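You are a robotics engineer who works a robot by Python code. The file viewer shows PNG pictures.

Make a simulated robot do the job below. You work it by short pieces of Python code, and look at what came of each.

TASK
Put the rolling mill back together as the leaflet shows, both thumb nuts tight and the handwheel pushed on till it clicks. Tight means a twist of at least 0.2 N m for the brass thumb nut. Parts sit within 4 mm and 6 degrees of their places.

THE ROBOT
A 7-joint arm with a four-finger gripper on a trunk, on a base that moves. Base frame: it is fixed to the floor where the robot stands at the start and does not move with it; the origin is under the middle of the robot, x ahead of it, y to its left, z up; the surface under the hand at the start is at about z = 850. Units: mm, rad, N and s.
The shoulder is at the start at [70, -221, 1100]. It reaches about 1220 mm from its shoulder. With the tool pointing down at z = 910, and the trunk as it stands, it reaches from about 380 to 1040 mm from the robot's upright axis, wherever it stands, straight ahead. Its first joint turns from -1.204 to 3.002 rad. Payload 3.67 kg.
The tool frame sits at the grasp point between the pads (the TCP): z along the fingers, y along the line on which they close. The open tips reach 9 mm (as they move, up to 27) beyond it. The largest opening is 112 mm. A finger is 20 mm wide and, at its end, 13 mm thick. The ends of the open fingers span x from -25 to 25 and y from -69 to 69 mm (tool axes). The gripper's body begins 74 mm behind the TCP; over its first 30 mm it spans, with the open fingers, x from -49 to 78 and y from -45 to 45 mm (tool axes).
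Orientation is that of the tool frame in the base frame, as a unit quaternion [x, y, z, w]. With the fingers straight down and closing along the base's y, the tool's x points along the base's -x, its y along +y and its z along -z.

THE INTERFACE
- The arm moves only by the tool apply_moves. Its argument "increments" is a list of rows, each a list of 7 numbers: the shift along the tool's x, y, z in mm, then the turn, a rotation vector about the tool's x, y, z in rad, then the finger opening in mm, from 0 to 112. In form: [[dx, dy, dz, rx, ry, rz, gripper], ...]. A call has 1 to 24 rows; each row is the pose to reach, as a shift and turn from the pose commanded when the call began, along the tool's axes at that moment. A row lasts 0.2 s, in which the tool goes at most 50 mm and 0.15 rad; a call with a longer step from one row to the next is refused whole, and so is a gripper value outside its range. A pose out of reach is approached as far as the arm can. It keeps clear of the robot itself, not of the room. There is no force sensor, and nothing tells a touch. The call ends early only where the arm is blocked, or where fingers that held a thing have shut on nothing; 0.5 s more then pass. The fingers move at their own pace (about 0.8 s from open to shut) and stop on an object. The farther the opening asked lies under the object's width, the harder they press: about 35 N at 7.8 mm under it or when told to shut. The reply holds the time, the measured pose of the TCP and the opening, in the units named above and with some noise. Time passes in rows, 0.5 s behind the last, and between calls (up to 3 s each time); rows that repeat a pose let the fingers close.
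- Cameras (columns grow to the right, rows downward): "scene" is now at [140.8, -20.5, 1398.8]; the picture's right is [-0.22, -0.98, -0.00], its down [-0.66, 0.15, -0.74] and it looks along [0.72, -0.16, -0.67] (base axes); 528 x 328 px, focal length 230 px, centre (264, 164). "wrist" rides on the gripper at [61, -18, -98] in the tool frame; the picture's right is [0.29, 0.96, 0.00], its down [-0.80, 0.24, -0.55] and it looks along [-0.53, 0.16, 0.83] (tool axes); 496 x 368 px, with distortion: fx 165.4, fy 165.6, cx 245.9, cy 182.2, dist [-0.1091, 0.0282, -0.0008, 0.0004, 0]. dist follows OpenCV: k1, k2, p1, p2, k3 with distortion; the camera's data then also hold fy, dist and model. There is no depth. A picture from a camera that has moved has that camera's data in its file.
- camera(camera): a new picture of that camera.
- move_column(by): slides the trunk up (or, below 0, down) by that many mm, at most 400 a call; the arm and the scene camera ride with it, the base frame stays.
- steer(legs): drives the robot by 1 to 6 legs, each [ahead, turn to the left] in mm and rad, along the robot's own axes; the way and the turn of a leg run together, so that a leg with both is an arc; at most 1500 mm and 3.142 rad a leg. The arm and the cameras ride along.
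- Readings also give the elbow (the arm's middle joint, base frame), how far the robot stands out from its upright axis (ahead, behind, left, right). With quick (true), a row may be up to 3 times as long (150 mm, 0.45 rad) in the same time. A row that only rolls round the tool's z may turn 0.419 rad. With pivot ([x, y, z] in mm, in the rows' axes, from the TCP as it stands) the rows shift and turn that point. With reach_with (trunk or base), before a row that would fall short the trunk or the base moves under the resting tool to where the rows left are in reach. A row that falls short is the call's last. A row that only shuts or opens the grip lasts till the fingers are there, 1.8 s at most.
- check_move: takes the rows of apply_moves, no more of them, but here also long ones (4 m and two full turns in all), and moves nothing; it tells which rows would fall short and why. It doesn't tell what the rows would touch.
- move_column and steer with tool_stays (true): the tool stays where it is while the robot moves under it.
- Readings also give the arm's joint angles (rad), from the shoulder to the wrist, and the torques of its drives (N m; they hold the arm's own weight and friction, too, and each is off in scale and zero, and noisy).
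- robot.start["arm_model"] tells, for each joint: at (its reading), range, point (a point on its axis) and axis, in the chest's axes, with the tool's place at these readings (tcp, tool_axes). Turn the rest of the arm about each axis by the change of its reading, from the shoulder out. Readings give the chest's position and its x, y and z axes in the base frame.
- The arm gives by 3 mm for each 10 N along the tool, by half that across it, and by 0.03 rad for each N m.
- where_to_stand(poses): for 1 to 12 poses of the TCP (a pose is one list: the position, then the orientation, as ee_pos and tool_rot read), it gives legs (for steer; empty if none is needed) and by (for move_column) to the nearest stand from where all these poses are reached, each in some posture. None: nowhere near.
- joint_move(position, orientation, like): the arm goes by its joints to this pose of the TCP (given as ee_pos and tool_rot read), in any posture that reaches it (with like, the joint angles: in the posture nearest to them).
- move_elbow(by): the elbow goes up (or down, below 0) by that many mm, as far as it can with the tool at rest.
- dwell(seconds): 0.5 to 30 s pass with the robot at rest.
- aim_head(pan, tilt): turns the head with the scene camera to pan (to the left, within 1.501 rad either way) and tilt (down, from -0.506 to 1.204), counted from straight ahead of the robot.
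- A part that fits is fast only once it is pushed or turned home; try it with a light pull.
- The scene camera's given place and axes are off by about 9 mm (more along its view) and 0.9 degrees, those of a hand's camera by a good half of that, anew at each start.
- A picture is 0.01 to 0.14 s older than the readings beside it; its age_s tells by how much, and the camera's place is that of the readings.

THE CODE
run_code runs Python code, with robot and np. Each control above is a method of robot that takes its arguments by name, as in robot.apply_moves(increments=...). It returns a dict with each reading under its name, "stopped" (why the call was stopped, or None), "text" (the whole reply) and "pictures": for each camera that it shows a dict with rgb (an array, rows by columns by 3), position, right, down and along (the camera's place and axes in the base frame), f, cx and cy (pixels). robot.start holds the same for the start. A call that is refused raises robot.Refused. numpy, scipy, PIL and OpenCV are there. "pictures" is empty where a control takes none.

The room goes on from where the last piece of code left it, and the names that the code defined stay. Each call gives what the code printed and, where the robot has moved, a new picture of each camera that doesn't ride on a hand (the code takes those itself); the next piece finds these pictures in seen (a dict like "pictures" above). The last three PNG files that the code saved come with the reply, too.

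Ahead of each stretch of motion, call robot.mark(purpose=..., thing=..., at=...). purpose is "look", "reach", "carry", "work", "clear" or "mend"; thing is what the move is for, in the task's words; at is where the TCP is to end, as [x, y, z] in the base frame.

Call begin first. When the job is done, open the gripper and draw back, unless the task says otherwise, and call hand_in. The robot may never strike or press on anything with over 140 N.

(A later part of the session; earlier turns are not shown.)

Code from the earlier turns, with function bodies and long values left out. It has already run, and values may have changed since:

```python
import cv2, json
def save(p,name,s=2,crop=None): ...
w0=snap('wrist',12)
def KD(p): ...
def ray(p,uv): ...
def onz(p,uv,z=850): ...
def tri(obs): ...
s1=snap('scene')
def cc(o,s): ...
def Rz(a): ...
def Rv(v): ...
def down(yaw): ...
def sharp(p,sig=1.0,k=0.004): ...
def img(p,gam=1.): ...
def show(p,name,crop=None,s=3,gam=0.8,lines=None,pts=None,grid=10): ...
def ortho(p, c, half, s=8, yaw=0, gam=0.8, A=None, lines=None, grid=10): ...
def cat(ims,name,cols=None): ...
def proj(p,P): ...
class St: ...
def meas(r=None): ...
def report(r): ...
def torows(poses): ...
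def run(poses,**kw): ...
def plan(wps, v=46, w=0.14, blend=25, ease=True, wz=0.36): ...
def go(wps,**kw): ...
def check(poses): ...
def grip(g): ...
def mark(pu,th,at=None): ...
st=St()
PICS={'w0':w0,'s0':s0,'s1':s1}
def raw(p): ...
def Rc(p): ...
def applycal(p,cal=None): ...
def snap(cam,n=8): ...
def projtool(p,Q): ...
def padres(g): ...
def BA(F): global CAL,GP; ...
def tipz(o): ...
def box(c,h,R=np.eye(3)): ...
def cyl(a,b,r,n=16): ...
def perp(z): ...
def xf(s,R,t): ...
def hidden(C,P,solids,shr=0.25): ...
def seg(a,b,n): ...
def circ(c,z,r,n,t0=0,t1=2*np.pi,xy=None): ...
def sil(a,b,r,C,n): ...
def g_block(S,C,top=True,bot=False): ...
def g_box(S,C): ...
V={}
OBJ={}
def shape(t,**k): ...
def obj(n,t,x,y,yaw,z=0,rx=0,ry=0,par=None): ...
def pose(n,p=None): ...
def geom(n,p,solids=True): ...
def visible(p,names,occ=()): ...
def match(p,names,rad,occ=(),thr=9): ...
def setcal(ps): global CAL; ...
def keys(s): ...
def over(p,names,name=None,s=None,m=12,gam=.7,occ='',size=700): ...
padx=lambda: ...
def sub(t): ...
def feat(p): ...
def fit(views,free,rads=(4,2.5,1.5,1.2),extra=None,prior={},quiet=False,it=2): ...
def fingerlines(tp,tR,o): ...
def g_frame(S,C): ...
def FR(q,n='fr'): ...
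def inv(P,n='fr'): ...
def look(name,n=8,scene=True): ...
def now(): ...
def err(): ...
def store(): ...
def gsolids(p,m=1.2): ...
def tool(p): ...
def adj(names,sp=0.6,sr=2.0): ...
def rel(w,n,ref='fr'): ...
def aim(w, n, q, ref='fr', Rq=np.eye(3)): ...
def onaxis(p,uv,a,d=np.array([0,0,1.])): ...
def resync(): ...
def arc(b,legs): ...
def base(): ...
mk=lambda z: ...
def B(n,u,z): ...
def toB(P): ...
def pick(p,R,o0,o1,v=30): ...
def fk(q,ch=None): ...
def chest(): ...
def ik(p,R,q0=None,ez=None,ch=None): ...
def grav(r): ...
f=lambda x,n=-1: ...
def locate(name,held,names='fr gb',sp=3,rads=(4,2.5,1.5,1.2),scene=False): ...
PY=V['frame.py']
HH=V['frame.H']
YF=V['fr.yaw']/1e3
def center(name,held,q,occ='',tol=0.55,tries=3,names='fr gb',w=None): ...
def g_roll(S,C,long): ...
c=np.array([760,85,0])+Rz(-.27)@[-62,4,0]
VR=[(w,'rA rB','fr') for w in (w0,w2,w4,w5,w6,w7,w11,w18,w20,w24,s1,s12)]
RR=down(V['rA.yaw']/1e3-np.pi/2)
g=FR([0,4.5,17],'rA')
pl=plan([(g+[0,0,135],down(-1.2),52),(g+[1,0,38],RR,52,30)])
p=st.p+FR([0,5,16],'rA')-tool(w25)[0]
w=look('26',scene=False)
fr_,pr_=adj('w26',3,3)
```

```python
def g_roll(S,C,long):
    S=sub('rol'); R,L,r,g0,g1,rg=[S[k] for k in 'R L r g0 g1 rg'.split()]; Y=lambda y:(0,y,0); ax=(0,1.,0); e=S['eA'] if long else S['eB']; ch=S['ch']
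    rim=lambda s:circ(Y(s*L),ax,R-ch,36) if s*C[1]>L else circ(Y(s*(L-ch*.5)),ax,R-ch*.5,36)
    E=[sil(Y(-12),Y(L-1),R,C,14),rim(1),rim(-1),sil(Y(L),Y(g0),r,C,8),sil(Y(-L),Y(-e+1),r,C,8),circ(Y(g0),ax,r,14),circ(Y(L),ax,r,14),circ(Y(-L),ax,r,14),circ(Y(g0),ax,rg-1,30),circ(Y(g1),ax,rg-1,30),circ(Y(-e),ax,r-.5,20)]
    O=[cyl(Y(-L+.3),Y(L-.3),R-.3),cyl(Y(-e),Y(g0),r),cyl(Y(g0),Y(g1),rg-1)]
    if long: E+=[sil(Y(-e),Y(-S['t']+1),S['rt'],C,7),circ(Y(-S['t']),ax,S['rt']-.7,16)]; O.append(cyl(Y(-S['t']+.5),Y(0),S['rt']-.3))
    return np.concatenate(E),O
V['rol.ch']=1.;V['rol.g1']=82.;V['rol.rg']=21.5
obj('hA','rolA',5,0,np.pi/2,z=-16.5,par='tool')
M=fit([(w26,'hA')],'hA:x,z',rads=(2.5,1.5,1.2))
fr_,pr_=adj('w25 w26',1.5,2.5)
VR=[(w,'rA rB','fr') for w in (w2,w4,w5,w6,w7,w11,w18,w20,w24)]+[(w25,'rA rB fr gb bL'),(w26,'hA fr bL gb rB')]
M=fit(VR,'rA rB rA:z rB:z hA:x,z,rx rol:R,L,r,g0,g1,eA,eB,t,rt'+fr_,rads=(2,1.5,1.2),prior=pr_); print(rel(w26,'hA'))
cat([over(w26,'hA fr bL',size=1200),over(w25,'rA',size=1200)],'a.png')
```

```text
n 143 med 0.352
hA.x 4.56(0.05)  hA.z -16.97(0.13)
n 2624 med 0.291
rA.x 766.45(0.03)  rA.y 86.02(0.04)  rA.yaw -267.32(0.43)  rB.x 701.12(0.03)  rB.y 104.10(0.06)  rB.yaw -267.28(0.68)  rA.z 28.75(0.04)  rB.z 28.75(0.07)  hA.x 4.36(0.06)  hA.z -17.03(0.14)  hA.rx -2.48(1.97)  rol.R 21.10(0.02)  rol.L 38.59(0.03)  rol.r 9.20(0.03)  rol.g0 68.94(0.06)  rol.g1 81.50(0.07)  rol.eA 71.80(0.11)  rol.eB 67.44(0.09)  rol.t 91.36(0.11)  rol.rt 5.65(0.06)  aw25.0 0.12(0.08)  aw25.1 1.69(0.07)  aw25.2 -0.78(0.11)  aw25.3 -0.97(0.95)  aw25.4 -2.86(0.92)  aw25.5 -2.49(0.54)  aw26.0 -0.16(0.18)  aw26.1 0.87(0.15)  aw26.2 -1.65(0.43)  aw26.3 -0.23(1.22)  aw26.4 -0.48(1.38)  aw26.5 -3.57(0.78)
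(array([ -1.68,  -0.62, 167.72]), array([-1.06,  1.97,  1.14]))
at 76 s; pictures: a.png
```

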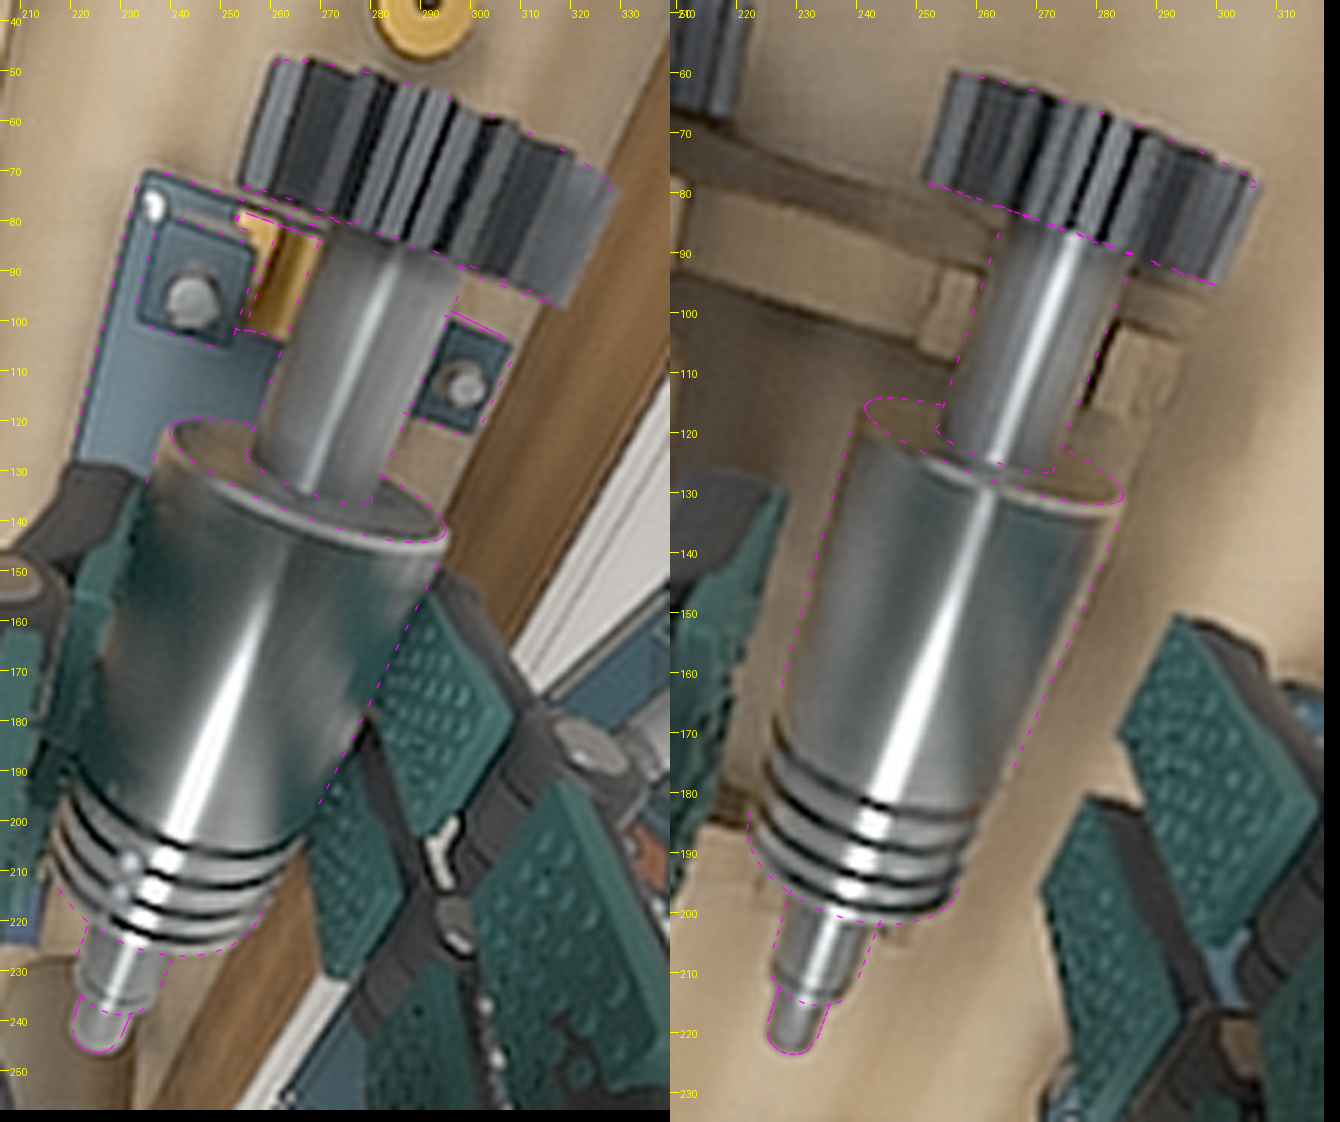

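```python
p,R=aim(w26,'hA',[0,0,82]); print(p-st.p)
go([(p+[0,0,70],None,None,25),(p,None,None,25)])
w=locate('27','hA','fr bL gb',rads=(2.5,1.5,1.2),scene=True)
over(w,'hA fr bL','a.png',size=1300); show(s27,'b.png',(140,100,240,210),9)
```

```text
[  1.75   0.15 -85.71]
t 77.2 pos [869.2   0.8 949.6] err [-2.22  2.02 -0.65] rerr(mrad) [ 1.95  4.02 -2.51] open 41.2 stopped None
   q [ 2.36 -0.18  0.02  1.44  0.15 -0.92  1.09] tau [66.89  4.67 -1.34 -9.45 -0.02  0.3   0.33]
look 27 tool [869.31  -2.53 949.72] err [-2.1  -1.32 -0.53] rerr [ 1.23  2.13 -0.73]
n 95 med 0.372
aw27.0 -0.19(0.10)  aw27.1 0.46(0.11)  aw27.2 -1.55(0.21)  aw27.3 2.92(1.78)  aw27.4 4.75(1.63)  aw27.5 -0.93(1.39)
rel [ 0.55 -2.15 81.16] [-0.27  7.72  3.35]
at 77 s; pictures: scene, a.png, b.png
```

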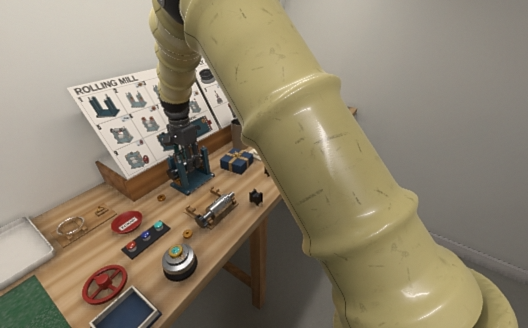

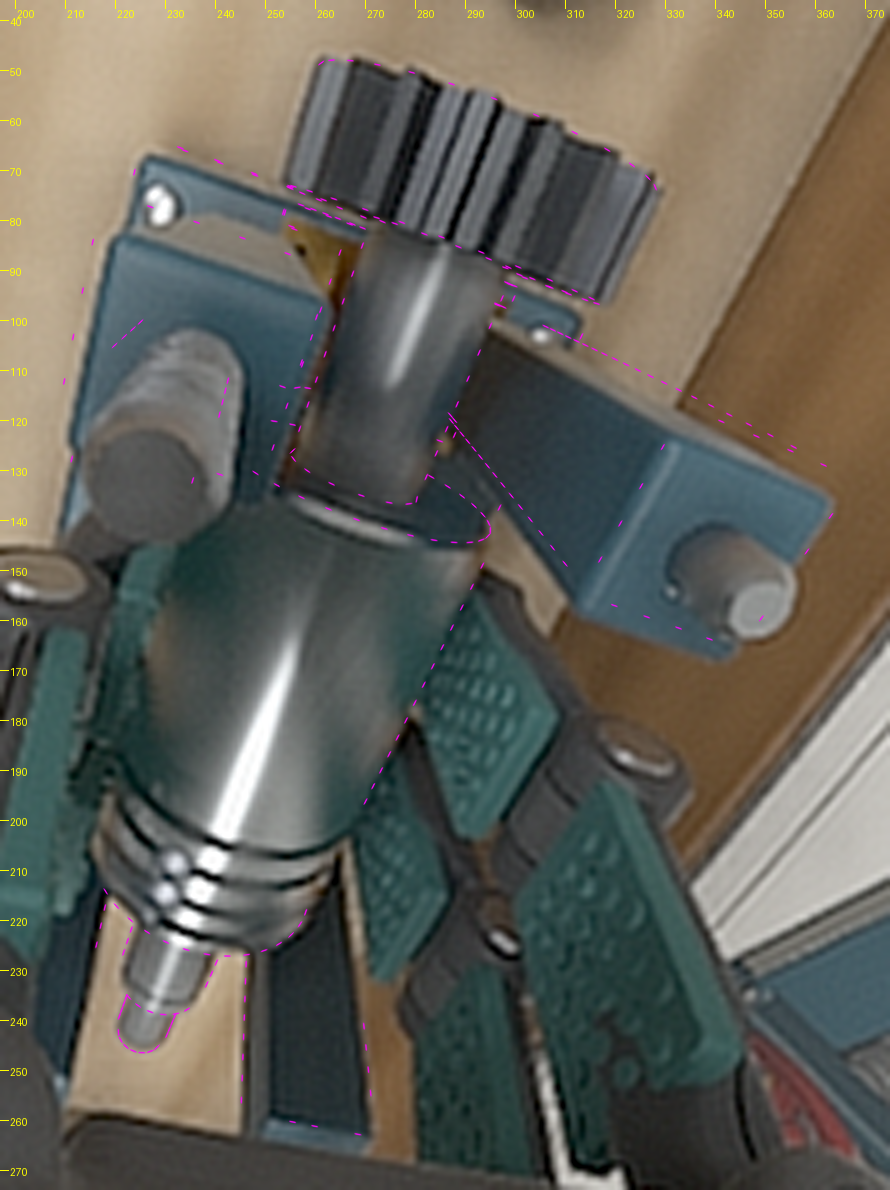

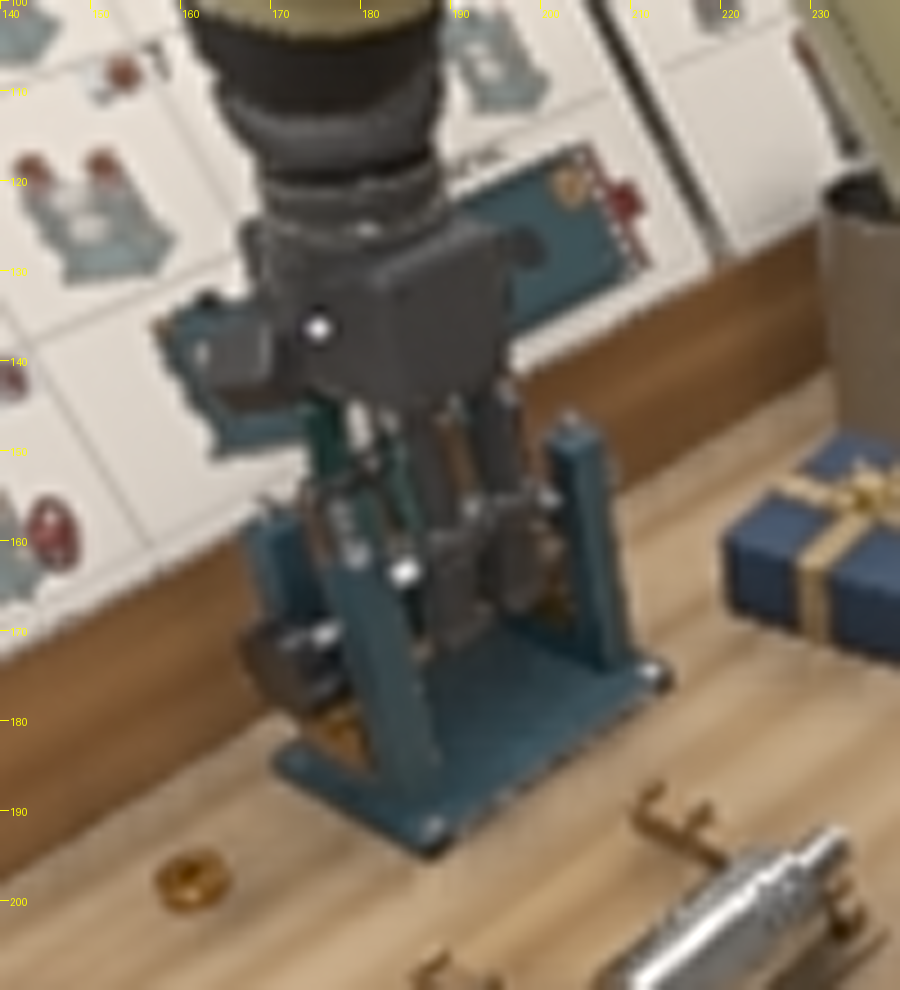

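```python
def coarse(w,names,occ,rng=4,step=.8,zr=2.4):
    vis=visible(w,names.split(),occ.split()); P=np.concatenate([geom(n,w,False)[0][v[0]] for n,v in vis.items()]); t=np.concatenate([v[2] for v in vis.values()])
    f=cv2.GaussianBlur(feat(w),(0,0),.8); gx=cv2.Sobel(f,-1,1,0)/8; gy=cv2.Sobel(f,-1,0,1)/8
    g=np.arange(-rng,rng+.01,step); D=np.array([(a,b,c) for a in g for b in g for c in np.arange(-zr,zr+.01,step)])
    uv=(proj(w,(P[None]-D[:,None]).reshape(-1,3)).reshape(len(D),-1,2)-.5).astype(np.float32)
    G=cv2.remap(gx,uv[...,0],uv[...,1],1)*-t[None,:,1:2]+cv2.remap(gy,uv[...,0],uv[...,1],1)*t[None,:,0:1]
    sc=np.sqrt(np.linalg.norm(G,axis=2)).mean(1); return D[sc.argmax()]
def reloc(name,held,names,sp=3,rng=4):
    w=PICS['w'+name]; fr_,pr_=adj('w'+name,sp,2.5)
    for i in range(6): V['aw%s.%d'%(name,i)]=0.
    setcal([w]); d=coarse(w,names,held,rng)
    for i in range(3): V['aw%s.%d'%(name,i)]=d[i]
    fit([(w,names,held)],fr_,rads=(2,1.5,1.2),prior=pr_)
    if held and OBJ[held.split()[0]][1]=='tool': print('rel',*rel(w,held.split()[0]))
    return w
def locate(name,held,names='fr gb',sp=3,rads=None,scene=False,rng=4):
    look(name,scene=scene); return reloc(name,held,names,sp,rng)
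w=reloc('27','hA','fr bL gb')
over(w,'hA fr bL','a.png',size=1300)
```

```text
n 161 med 0.204
aw27.0 -0.34(0.05)  aw27.1 2.80(0.04)  aw27.2 -0.58(0.15)  aw27.3 1.84(0.77)  aw27.4 -1.28(0.99)  aw27.5 -0.17(0.79)
rel [-0.11  0.08 82.13] [0.27 1.62 4.1 ]
at 77 s; pictures: a.png
```

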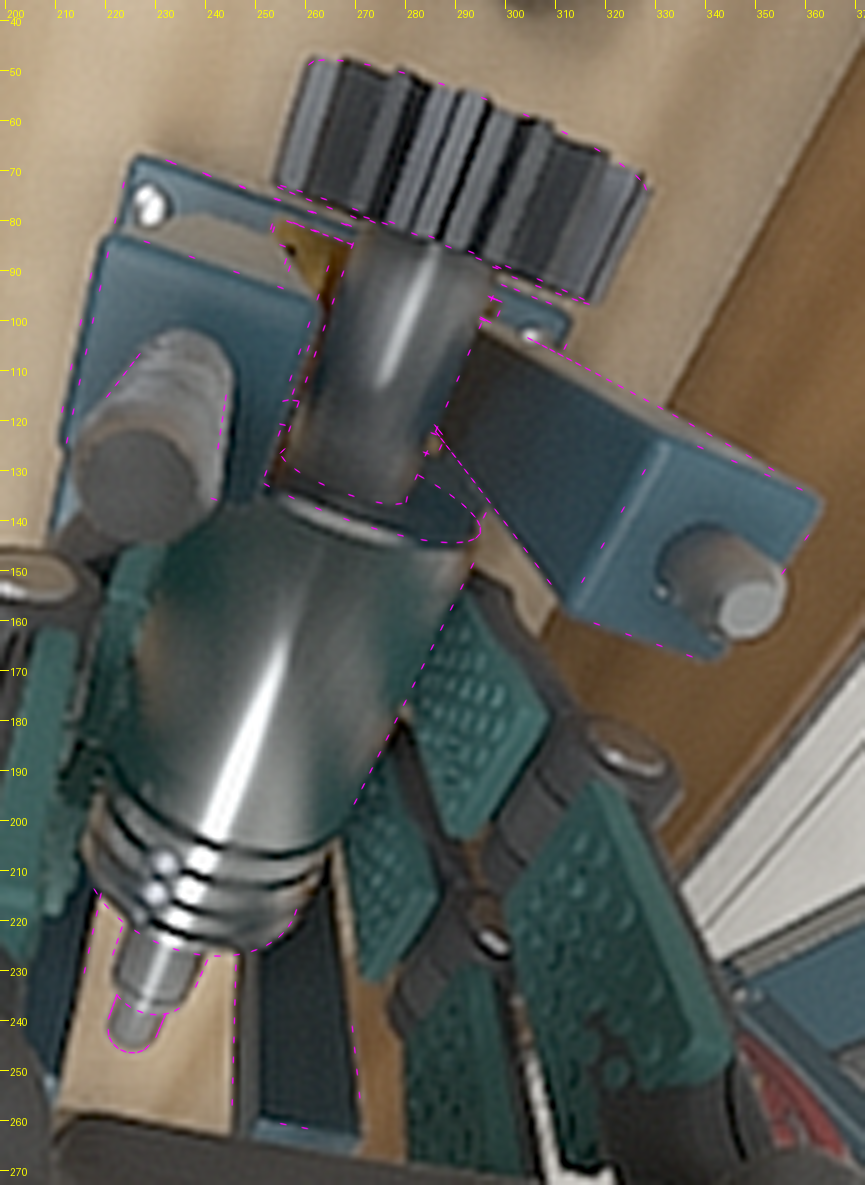

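```python
go([(st.p-[0,0,29],None,None,10)])
w=look('28',scene=False)
M=fit([(w28,'hA','fr')],'hA:x,z,rx',rads=(2,1.5,1.2))
w=reloc('28','hA','fr bL gb')
over(w,'hA fr bL','a.png',size=1100)
```

```text
t 78.4 pos [869.7  -0.5 919.5] err [-1.72  0.72 -1.75] rerr(mrad) [ 1.95  4.02 -2.51] open 41.2 stopped None
   q [ 2.32 -0.19  0.02  1.44  0.15 -0.88  1.09] tau [67.87  4.72 -0.66 -9.21 -0.17  0.28  0.4 ]
look 28 tool [868.94  -0.99 919.62] err [-2.47  0.23 -1.63] rerr [ 2.74  2.59 -2.73]
n 125 med 0.31
hA.x 4.34(0.05)  hA.z -17.55(0.13)  hA.rx -3.51(2.02)
n 168 med 0.251
aw28.0 0.71(0.04)  aw28.1 0.91(0.04)  aw28.2 0.08(0.10)  aw28.3 0.99(0.60)  aw28.4 -1.32(0.64)  aw28.5 0.08(0.65)
rel [ 0.62 -0.04 52.18] [-0.24  2.2   2.36]
at 78 s; pictures: scene, a.png
```

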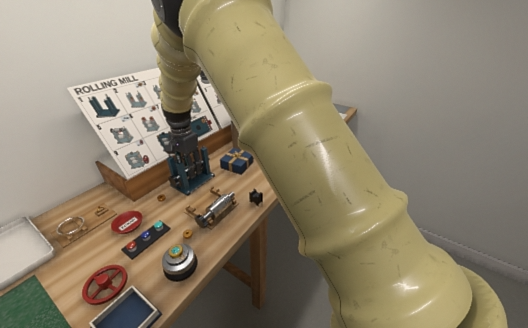

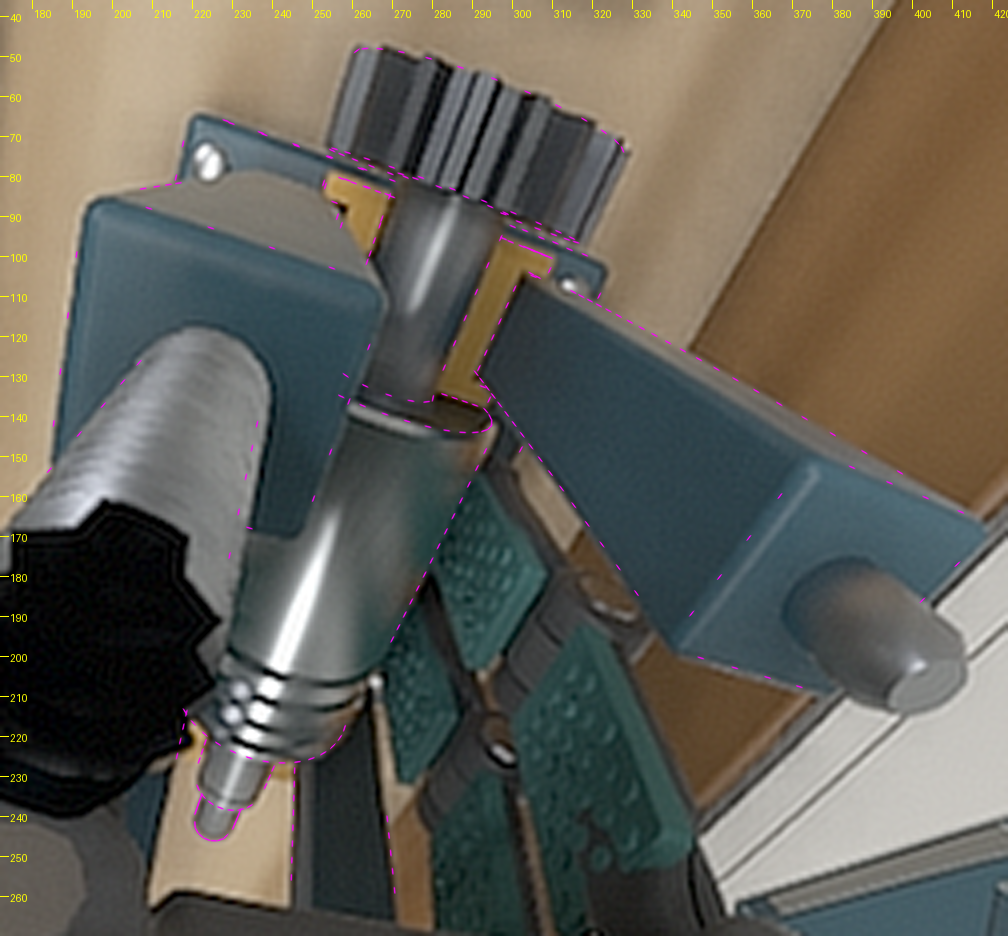

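```python
mark('clear','lower roller',st.p+[0,0,120])
p=st.p-[0,0,.7]
run([(p,st.R,52)]*3+plan([(p+[0,0,122],None,52,40)]))
w=locate('29','','fr gb rB',scene=True)
obj('LA','rolA',0,0,0,z=52,par='fr')
M=fit([(w29,'LA','fr bL bR'),(s29,'LA','fr bL bR')],'LA:x,y,z,rx',rads=(2,1.5,1.2))
I=over(w29,'LA fr',size=800)
g=FR([0,0,55],'k1'); RK=down(V['k1.yaw']/1e3)
mark('reach','black middle block',g)
pl=plan([((720,10,1040),down(-0.9),46),(g+[1.5,-1,75],RK,46),(g+[1.5,-1,24],RK,46,30)]); check(pl); run(pl)
w=locate('30','','k1 rB',rng=5); print(inv(tool(w)[0],'k1'))
cat([I,over(w,'k1',size=800)],'a.png')
```

```text
t 81.3 pos [ 871.1   -0.5 1040.6] err [-0.32  0.72 -1.95] rerr(mrad) [ 1.95  4.02 -2.51] open 52.0 stopped None
   q [ 2.44 -0.17  0.03  1.39  0.13 -1.06  1.1 ] tau [56.91  3.73 -0.72 -7.3  -0.1   0.4   0.19]
look 29 tool [ 869.42   -1.61 1042.07] err [-1.99 -0.39 -0.48] rerr [ 3.49  3.01 -0.83]
n 326 med 0.193
aw29.0 0.40(0.13)  aw29.1 1.24(0.15)  aw29.2 -0.31(0.22)  aw29.3 -1.80(1.03)  aw29.4 -3.41(0.89)  aw29.5 -1.77(0.58)
n 247 med 0.329
LA.x 1.03(0.10)  LA.y -0.13(0.09)  LA.z 52.00(0.39)  LA.rx 12.91(4.84)
15 rows: every row is in reach
t 84.8 pos [605.6  18.  927.4] err [-2.99 -0.52 -1.56] rerr(mrad) [-0.64 -3.95 -2.75] open 45.9 stopped None
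   q [ 2.6   0.3   0.11  2.02 -0.53 -0.66 -0.11] tau [ 44.15 -10.51   6.96  -2.8   -0.03   0.38   0.36]
look 30 tool [606.17  19.   926.82] err [-2.42  0.48 -2.15] rerr [-2.38 -3.31  0.83]
n 136 med 0.267
aw30.0 -0.86(0.20)  aw30.1 -0.95(0.11)  aw30.2 1.16(0.37)  aw30.3 -1.68(1.94)  aw30.4 0.89(2.03)  aw30.5 -1.19(1.20)
[-1.22 -1.95 78.02]
at 85 s; pictures: scene, a.png
```

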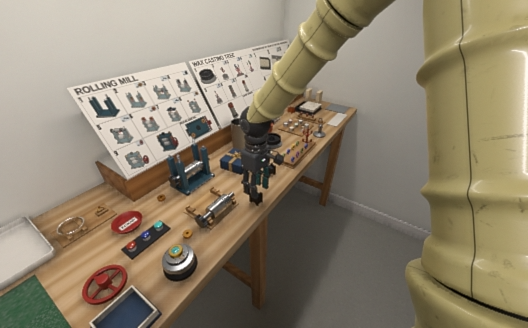

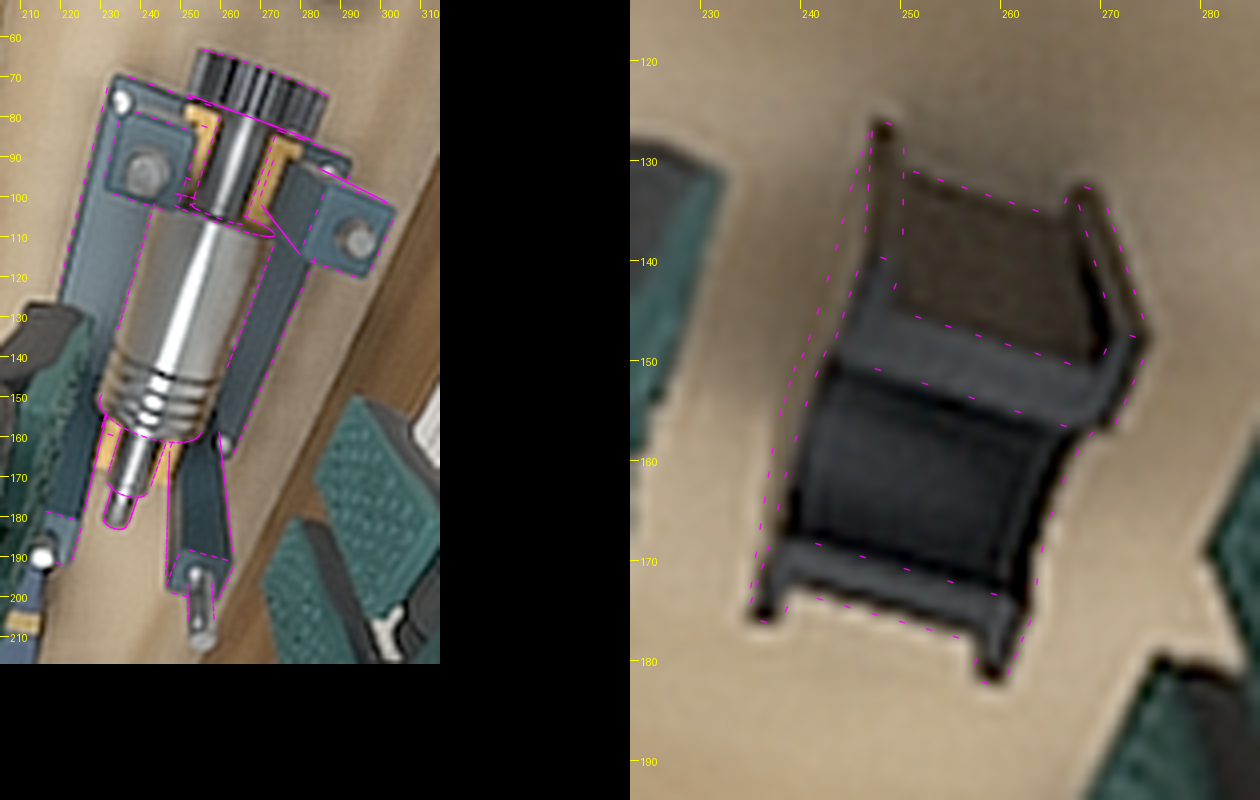

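```python
FF=np.array([1.7,-0.8,1.0])
def carryblock(name,hn,ty,hz,side,via,occ,names='fr gb'):
    obj(hn,ty,0,0,0,z=-hz,par='tool')
    w=look(name+'g',scene=False); fit([(w,hn)],hn+':x,z',rads=(3,2,1.2))
    x=-V[hn+'.x']; hz=-V[hn+'.z']; RT=Rv([-.002,0,.002])@down(YF)
    pl=plan(via+[(FR([x,side*PY,168+hz])+FF,RT,None,40),(FR([x,side*PY,HH+6+hz])+FF,RT,None,18)]); check(pl); run(pl)
    w=look(name,scene=False); fit([(w,hn,'fr')],hn+':x,z',rads=(2,1.2))
    return reloc(name,hn+' '+occ,names)
p=st.p+FR([0,0,55],'k1')-tool(w30)[0]
pick(p,st.R,46,15); assert 23<st.r['opening']<29
mark('carry','black middle block',FR([0,PY,107]))
w=carryblock('31','h3','black',55,1,[(st.p+[8,0,70],None,None),(FR([-80,PY-10,226]),down(YF),None)],'LA bL bR')
over(w,'h3 fr LA','a.png',size=1300)
```

```text
t 86.1 pos [609.4  21.6 904.5] err [-0.97  1.61 -1.44] rerr(mrad) [ 1.34 -4.27 -2.75] open 25.9 stopped None
   q [ 2.57  0.29  0.11  2.02 -0.53 -0.61 -0.09] tau [43.06 -9.75  6.8  -2.97 -0.2   0.3   0.27]
look 31g tool [609.11  22.86 904.23] err [-1.26  2.87 -1.71] rerr [ 0.41 -3.68 -0.87]
n 46 med 0.209
h3.x -0.71(0.17)  h3.z -55.54(0.36)
13 rows: every row is in reach
t 89.2 pos [ 881.5   47.8 1039. ] err [-2.67  1.89 -0.2 ] rerr(mrad) [ 0.28  2.25 -0.56] open 25.9 stopped None
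   q [ 2.42  0.05  0.4   1.45 -0.34 -1.05 -0.09] tau [57.67  1.75  7.04 -6.27 -0.11  0.55  0.41]
look 31 tool [ 881.91   44.44 1039.57] err [-2.26 -1.47  0.37] rerr [-0.19  0.43 -0.41]
n 40 med 0.182
h3.x -0.61(0.18)  h3.z -55.50(0.34)
n 260 med 0.184
aw31.0 -0.05(0.15)  aw31.1 2.05(0.11)  aw31.2 -1.09(0.25)  aw31.3 3.18(0.92)  aw31.4 -0.27(0.99)  aw31.5 0.06(0.82)
rel [ -0.46  52.42 133.02] [0.92 0.41 1.65]
at 89 s; pictures: scene, a.png
```

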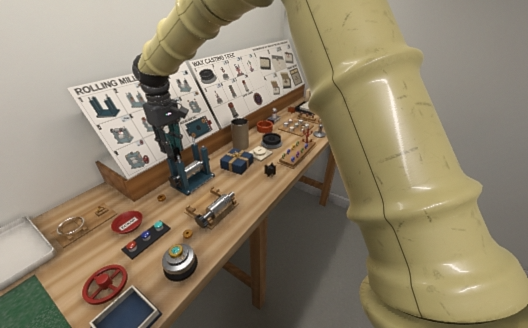

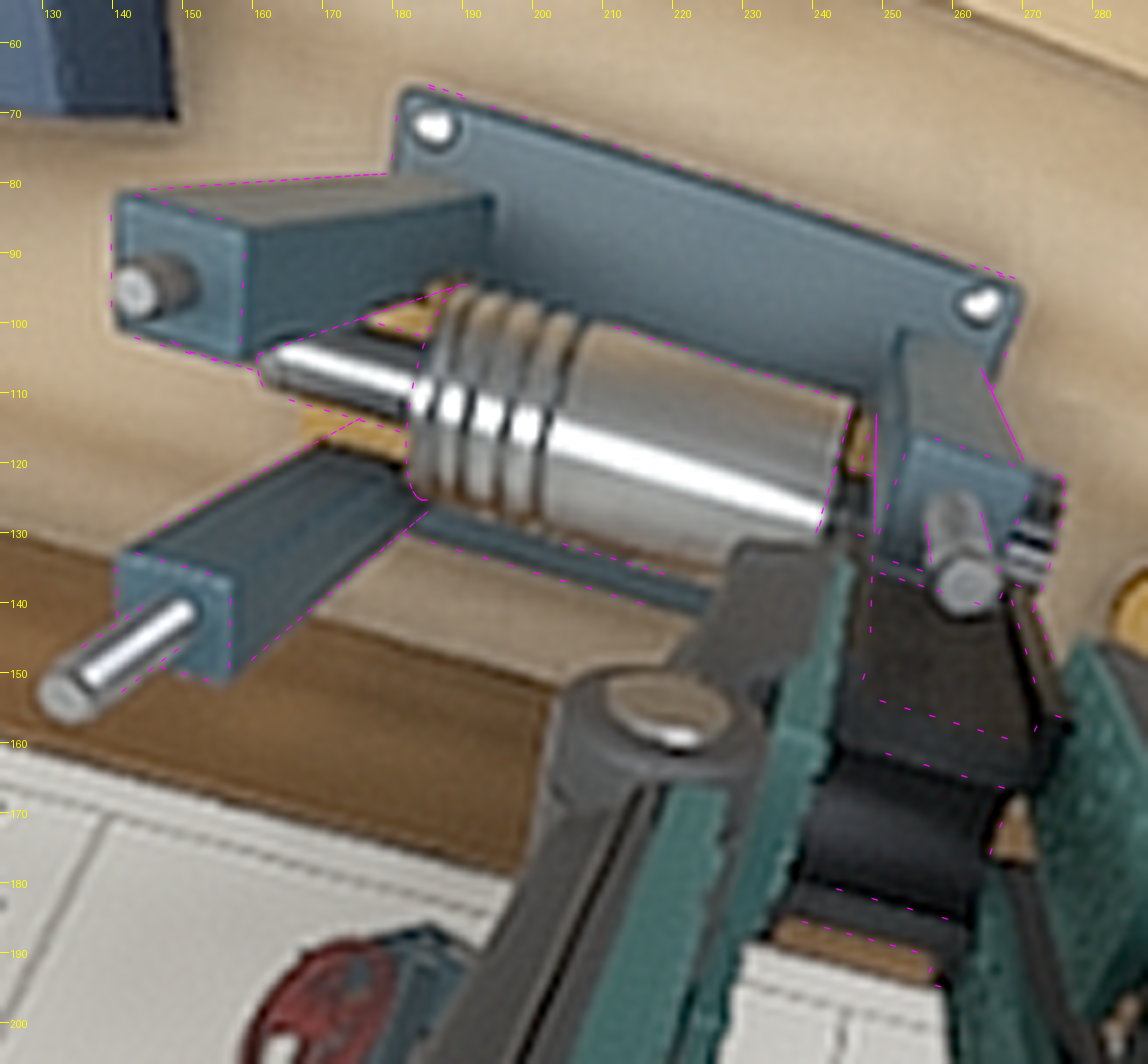

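```python
def insert(name,w,hn,side,zend,occ,names='fr gb'):
    R0=pose('fr')[1]; q=rel(w,hn)[0]; d=R0@np.array([-q[0],side*PY-q[1],0]); assert np.linalg.norm(d)<2.6
    p=st.p+d; z0=V[hn+'.z']; h=q[2]-HH
    run([(p-[0,0,k],st.R,st.g) for k in (min(1,h-2.5),h-2,h+2,h+7)])
    w=look(name,scene=False); fit([(w,hn,'fr')],hn+':x,z',rads=(3,2,1.2)); reloc(name,hn+' '+occ,names); q=rel(w,hn)[0]
    assert abs(V[hn+'.z']-z0)<2.2 and q[2]<HH-4.5, 'caught'
    V[hn+'.z']=z0; q=rel(w,hn)[0]
    go([(st.p-[0,0,q[2]-zend],None,None,20)])
    w=look(name+'e',scene=False); reloc(name+'e',hn+' '+occ,names); return w
w=insert('32',w31,'h3',1,53,'LA bL bR')
over(w,'h3 fr LA','a.png',size=1100)
```

```text
t 90.7 pos [ 883.    47.7 1025.5] err [-1.7   1.6  -0.38] rerr(mrad) [ 2.26  1.98 -2.54] open 25.9 stopped None
   q [ 2.41  0.04  0.39  1.46 -0.34 -1.03 -0.08] tau [58.17  2.74  6.98 -7.02  0.01  0.04  0.18]
look 32 tool [ 882.7    47.47 1024.03] err [-2.    1.38 -1.86] rerr [-0.05 -0.47 -0.04]
n 40 med 0.2
h3.x -0.75(0.19)  h3.z -55.14(0.34)
n 257 med 0.172
aw32.0 -0.06(0.14)  aw32.1 -0.12(0.10)  aw32.2 -0.35(0.23)  aw32.3 3.16(0.90)  aw32.4 0.03(0.95)  aw32.5 -0.49(0.77)
rel [ -0.05  53.48 118.58] [ 1.18 -0.13  1.47]
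t 92.3 pos [883.   45.7 960.1] err [-1.7  -0.4  -0.57] rerr(mrad) [ 4.25  1.72 -2.54] open 25.9 stopped None
   q [ 2.34  0.04  0.38  1.48 -0.37 -0.94 -0.07] tau [58.53  2.43  7.2  -7.87 -0.21  0.39  0.16]
look 32e tool [882.23  46.75 960.05] err [-2.47  0.65 -0.62] rerr [ 1.25 -0.73  0.68]
n 263 med 0.22
aw32e.0 -0.02(0.09)  aw32e.1 -0.50(0.05)  aw32e.2 0.06(0.12)  aw32e.3 2.70(0.88)  aw32e.4 0.78(0.74)  aw32e.5 -0.78(0.80)
rel [-0.21 52.34 54.64] [1.87 0.56 1.9 ]
at 92 s; pictures: scene, a.png
```

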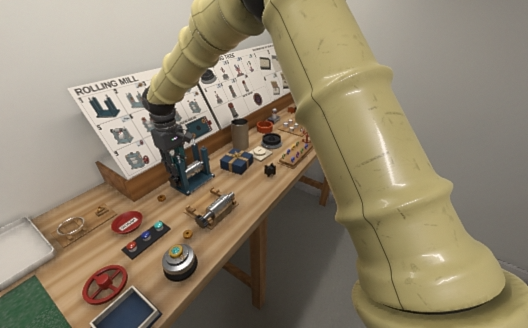

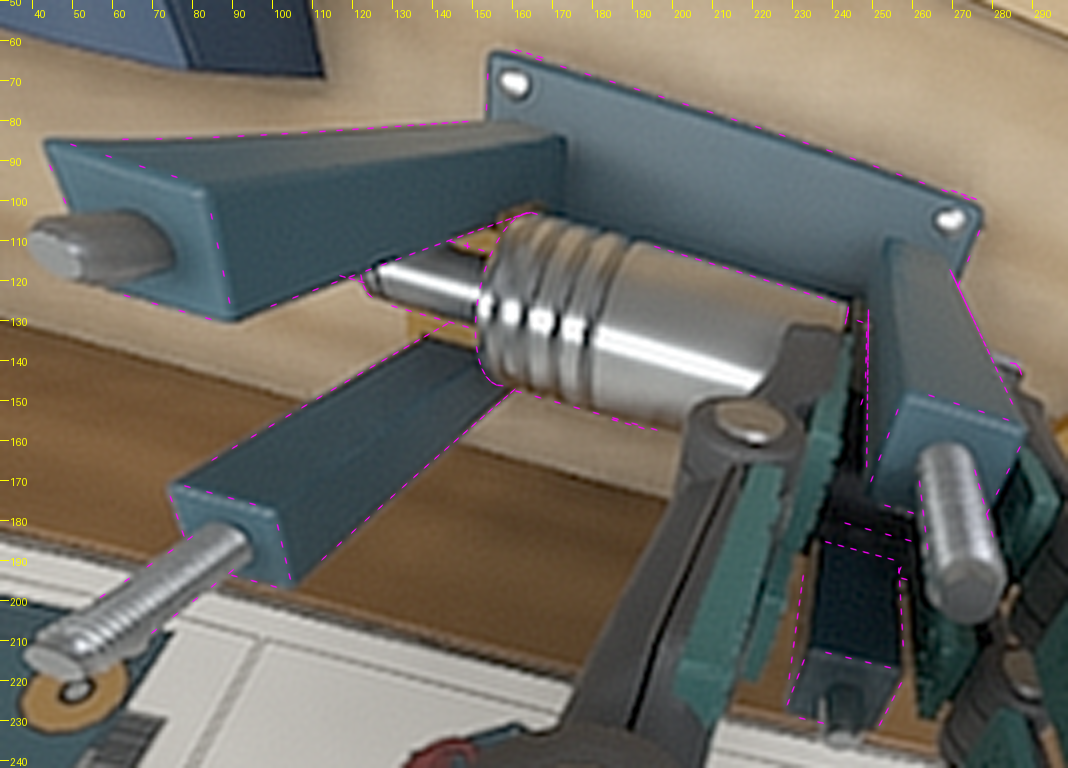

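```python
def release(o,dz=-1.5,n=2):
    p=st.p+[0,0,dz]; return [(p,st.R,o)]*n
mark('clear','black middle block',st.p+[0,0,90])
run(release(40)+plan([(st.p+[0,0,86],None,40,40)]))
g=FR([0,0,55],'k2'); RK=down(V['k2.yaw']/1e3)
mark('reach','second black middle block',g)
pl=plan([((740,-50,1046),down(0.3),46),(g+[2,-1,75],RK,46),(g+[2,-1,25],RK,46,30)]); check(pl); run(pl)
w=locate('33','','k2 rB gb',rng=5,scene=True); print(inv(tool(w)[0],'k2'))
obj('kL','black',0,PY,0,z=53,par='fr')
fr_,pr_=adj('s33',3,5); M=fit([(s33,'fr gb','LA kL')],fr_,rads=(2,1.2),prior=pr_)
cat([over(s33,'fr kL LA bL',size=800),over(w,'k2',size=700)],'a.png')
```

```text
t 94.0 pos [ 882.    47.5 1047.3] err [-2.7   1.4   0.63] rerr(mrad) [ 4.25  1.72 -2.54] open 39.8 stopped None
   q [ 2.43  0.05  0.4   1.45 -0.34 -1.06 -0.09] tau [56.08  2.04  7.07 -6.58 -0.05  0.41  0.31]
12 rows: every row is in reach
t 97.0 pos [ 607.4 -142.   928.1] err [-2.96  2.82 -1.86] rerr(mrad) [ 5.31 -1.96 -3.35] open 45.9 stopped None
   q [ 2.4   0.63  0.34  1.66 -0.86 -1.   -1.27] tau [ 50.05 -15.73  13.14  -3.29   0.07   0.5    0.4 ]
look 33 tool [ 607.04 -141.62  927.55] err [-3.32  3.19 -2.42] rerr [ 6.66 -2.18  2.31]
n 170 med 0.184
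aw33.0 1.29(0.09)  aw33.1 -1.90(0.15)  aw33.2 1.10(0.24)  aw33.3 -0.52(1.45)  aw33.4 2.53(1.36)  aw33.5 -3.53(0.87)
[ 0.2   0.21 78.68]
n 335 med 0.219
as33.0 -1.33(2.44)  as33.1 0.05(2.05)  as33.2 0.46(2.28)  as33.3 -1.47(2.52)  as33.4 1.90(3.12)  as33.5 1.44(2.73)
at 97 s; pictures: scene, a.png
```

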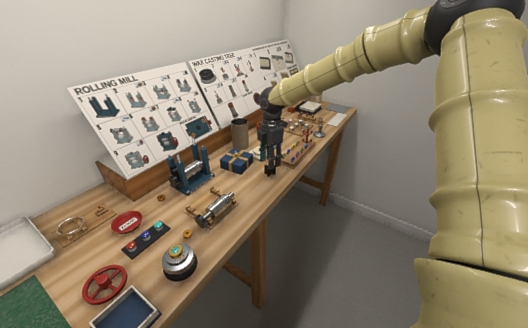

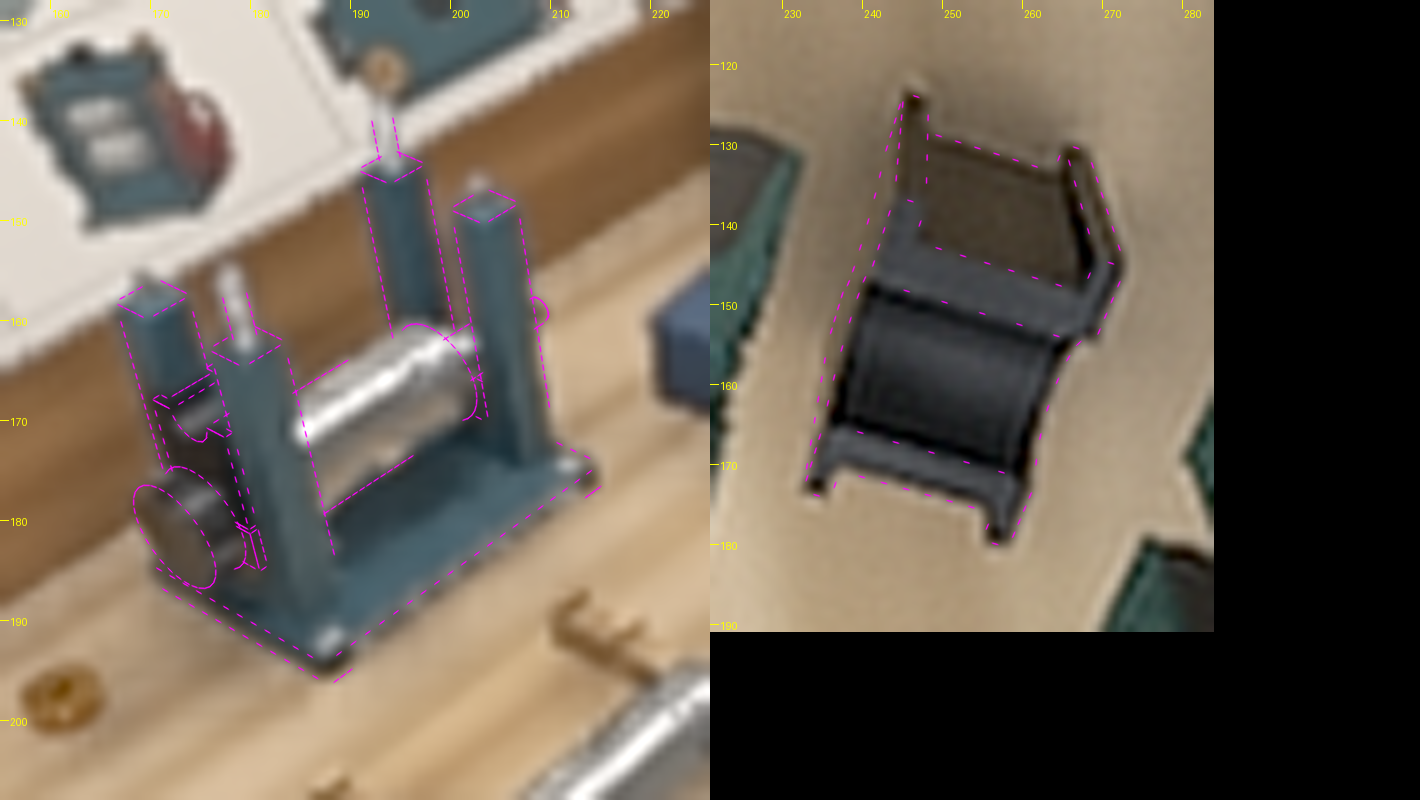

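```python
FF=np.array([2.2,-0.8,1.0])
p=st.p+FR([0,0,55],'k2')-tool(w33)[0]
pick(p,st.R,46,15); assert 23<st.r['opening']<29
mark('carry','second black middle block',FR([0,-PY,107]))
w=carryblock('34','h4','black',55,-1,[(st.p+[8,0,75],None,None),(FR([-80,-PY-10,226]),down(YF+.15),None)],'LA bL bR kL')
over(w,'h4 fr LA kL','a.png',size=1300)
```

```text
t 98.4 pos [ 607.7 -141.8  905. ] err [-2.69  3.31 -1.28] rerr(mrad) [ 5.31 -1.96 -3.35] open 26.0 stopped None
   q [ 2.37  0.63  0.34  1.66 -0.87 -0.96 -1.26] tau [ 50.6  -14.41  13.75  -2.3   -0.1    0.35   0.36]
look 34g tool [ 607.22 -141.47  905.01] err [-3.17  3.64 -1.27] rerr [ 5.48 -3.4   1.26]
n 45 med 0.188
h4.x -0.38(0.16)  h4.z -55.74(0.31)
15 rows: every row is in reach
t 101.8 pos [ 855.3  -55.8 1037.4] err [-1.3  -0.02 -2.  ] rerr(mrad) [0.54 4.23 1.42] open 26.0 stopped None
   q [ 2.35  0.13  0.35  1.31 -0.38 -1.12 -0.21] tau [61.87 -1.94  8.7  -7.45 -0.3   0.35  0.37]
look 34 tool [ 855.11  -55.41 1038.48] err [-1.49  0.37 -0.92] rerr [1.69 3.45 2.22]
n 42 med 0.283
h4.x -0.32(0.19)  h4.z -55.73(0.37)
n 215 med 0.194
aw34.0 -0.83(0.20)  aw34.1 0.11(0.20)  aw34.2 0.32(0.22)  aw34.3 0.56(1.22)  aw34.4 -1.12(1.31)  aw34.5 -1.22(0.69)
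rel [ -0.1  -53.11 133.11] [-0.37  2.31  3.  ]
at 102 s; pictures: scene, a.png
```

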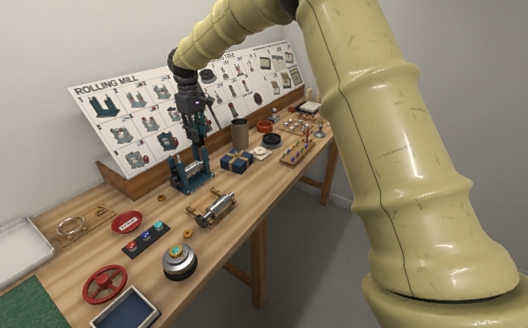

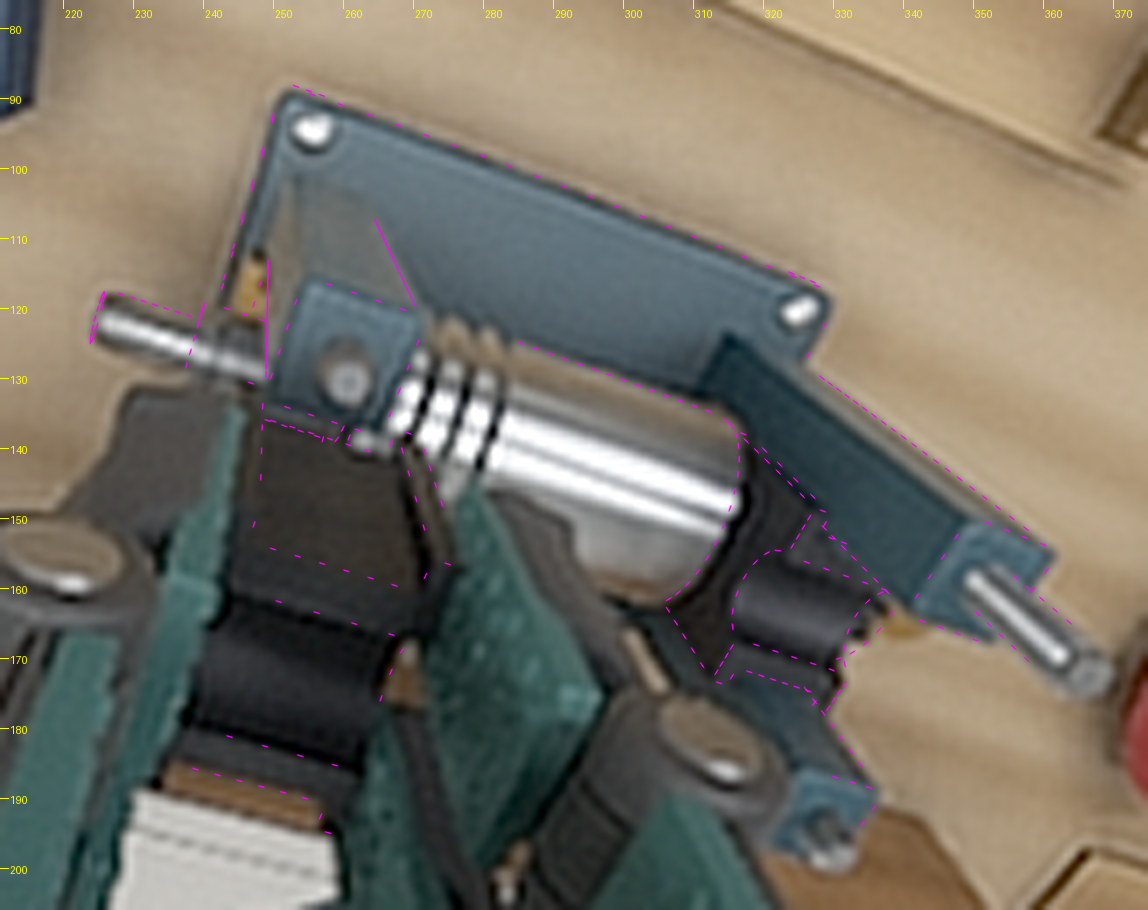

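```python
w=insert('35',w34,'h4',-1,53.5,'LA bL bR kL')
assert rel(w,'h4')[0][2]<56
mark('clear','second black middle block',st.p+[0,0,90])
run(release(40,-1)+plan([(st.p+[0,0,86],None,40,40)]))
obj('kR','black',0,-PY,0,z=53,par='fr')
w=locate('36','LA kL kR bL bR'); M=fit([(w36,'kR kL','fr LA'),(w34,'kL','fr LA h4')],'kR:z kL:z',rads=(2,1.2))
RR=down(V['rB.yaw']/1e3-np.pi/2+.004); g=FR([0,5.5,16],'rB')
mark('reach','upper roller',g)
pl=plan([(g+[30,-30,140],down(-1.3),52),(g+[1.5,-2,80],RR,52),(g+[1.5,-2,39],RR,52,30)]); check(pl); run(pl)
w=locate('37','LA kL kR bL bR',names='rB fr gb')
print(inv(tool(w)[0],'rB'))
cat([over(w36,'fr kL kR LA',size=800),over(w,'rB',size=800)],'a.png')
```

```text
t 103.0 pos [ 855.   -54.3 1025.1] err [-1.79  1.16 -0.89] rerr(mrad) [-1.44  4.49 -0.56] open 26.0 stopped None
   q [ 2.34  0.13  0.34  1.32 -0.38 -1.1  -0.2 ] tau [61.61 -1.19  8.01 -5.87  0.    0.16  0.3 ]
look 35 tool [ 855.72  -54.86 1025.01] err [-1.07  0.6  -0.98] rerr [-0.73  1.34  0.46]
n 42 med 0.245
h4.x -0.07(0.20)  h4.z -55.91(0.35)
n 214 med 0.185
aw35.0 -1.27(0.18)  aw35.1 0.73(0.17)  aw35.2 0.32(0.19)  aw35.3 0.99(1.11)  aw35.4 0.85(1.29)  aw35.5 0.06(0.68)
rel [  0.05 -52.03 119.46] [-2.25  1.66  2.52]
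t 104.7 pos [854.7 -55.2 958.7] err [-2.09  0.26 -1.15] rerr(mrad) [-2.49 -3.44 -2.54] open 26.0 stopped None
   q [ 2.28  0.13  0.34  1.36 -0.41 -1.   -0.18] tau [61.19 -3.11  8.06 -6.12 -0.1   0.12  0.3 ]
look 35e tool [854.35 -55.62 960.59] err [-2.43 -0.16  0.73] rerr [-3.13 -3.03 -1.53]
n 217 med 0.215
aw35e.0 -0.01(0.09)  aw35e.1 1.36(0.05)  aw35e.2 -1.13(0.12)  aw35e.3 1.69(0.66)  aw35e.4 -1.20(1.06)  aw35e.5 -0.29(0.57)
rel [  0.34 -52.19  53.77] [-2.2  -4.98  0.17]
t 107.0 pos [ 855.   -54.1 1045.5] err [-1.79  1.36 -0.35] rerr(mrad) [-2.49 -3.44 -2.54] open 40.2 stopped None
   q [ 2.36  0.13  0.35  1.31 -0.38 -1.12 -0.2 ] tau [58.91 -2.57  7.44 -6.19 -0.17  0.57  0.18]
look 36 tool [ 854.49  -54.52 1046.01] err [-2.3   0.94  0.16] rerr [-1.52 -3.33 -2.46]
n 259 med 0.177
aw36.0 0.16(0.19)  aw36.1 1.06(0.15)  aw36.2 -0.37(0.24)  aw36.3 -1.32(1.03)  aw36.4 -0.41(1.20)  aw36.5 0.10(0.68)
n 177 med 0.55
kR.z 54.07(0.54)  kL.z 53.17(0.25)
15 rows: every row is in reach
t 110.5 pos [703.5 111.4 931.4] err [-0.57  4.   -2.32] rerr(mrad) [ 1.59  1.22 -0.51] open 51.9 stopped None
   q [ 2.62 -0.14  0.07  2.    0.15 -0.61  1.04] tau [44.08  3.68  0.11 -3.48 -0.2   0.53  0.21]
look 37 tool [702.35 109.41 932.46] err [-1.72  2.   -1.26] rerr [0.6  3.81 1.26]
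n 257 med 0.233
aw37.0 0.77(0.09)  aw37.1 0.92(0.08)  aw37.2 -0.31(0.19)  aw37.3 -1.24(1.23)  aw37.4 -4.22(1.21)  aw37.5 -4.71(0.60)
[ 0.29  6.54 53.43]
at 110 s; pictures: scene, a.png
```

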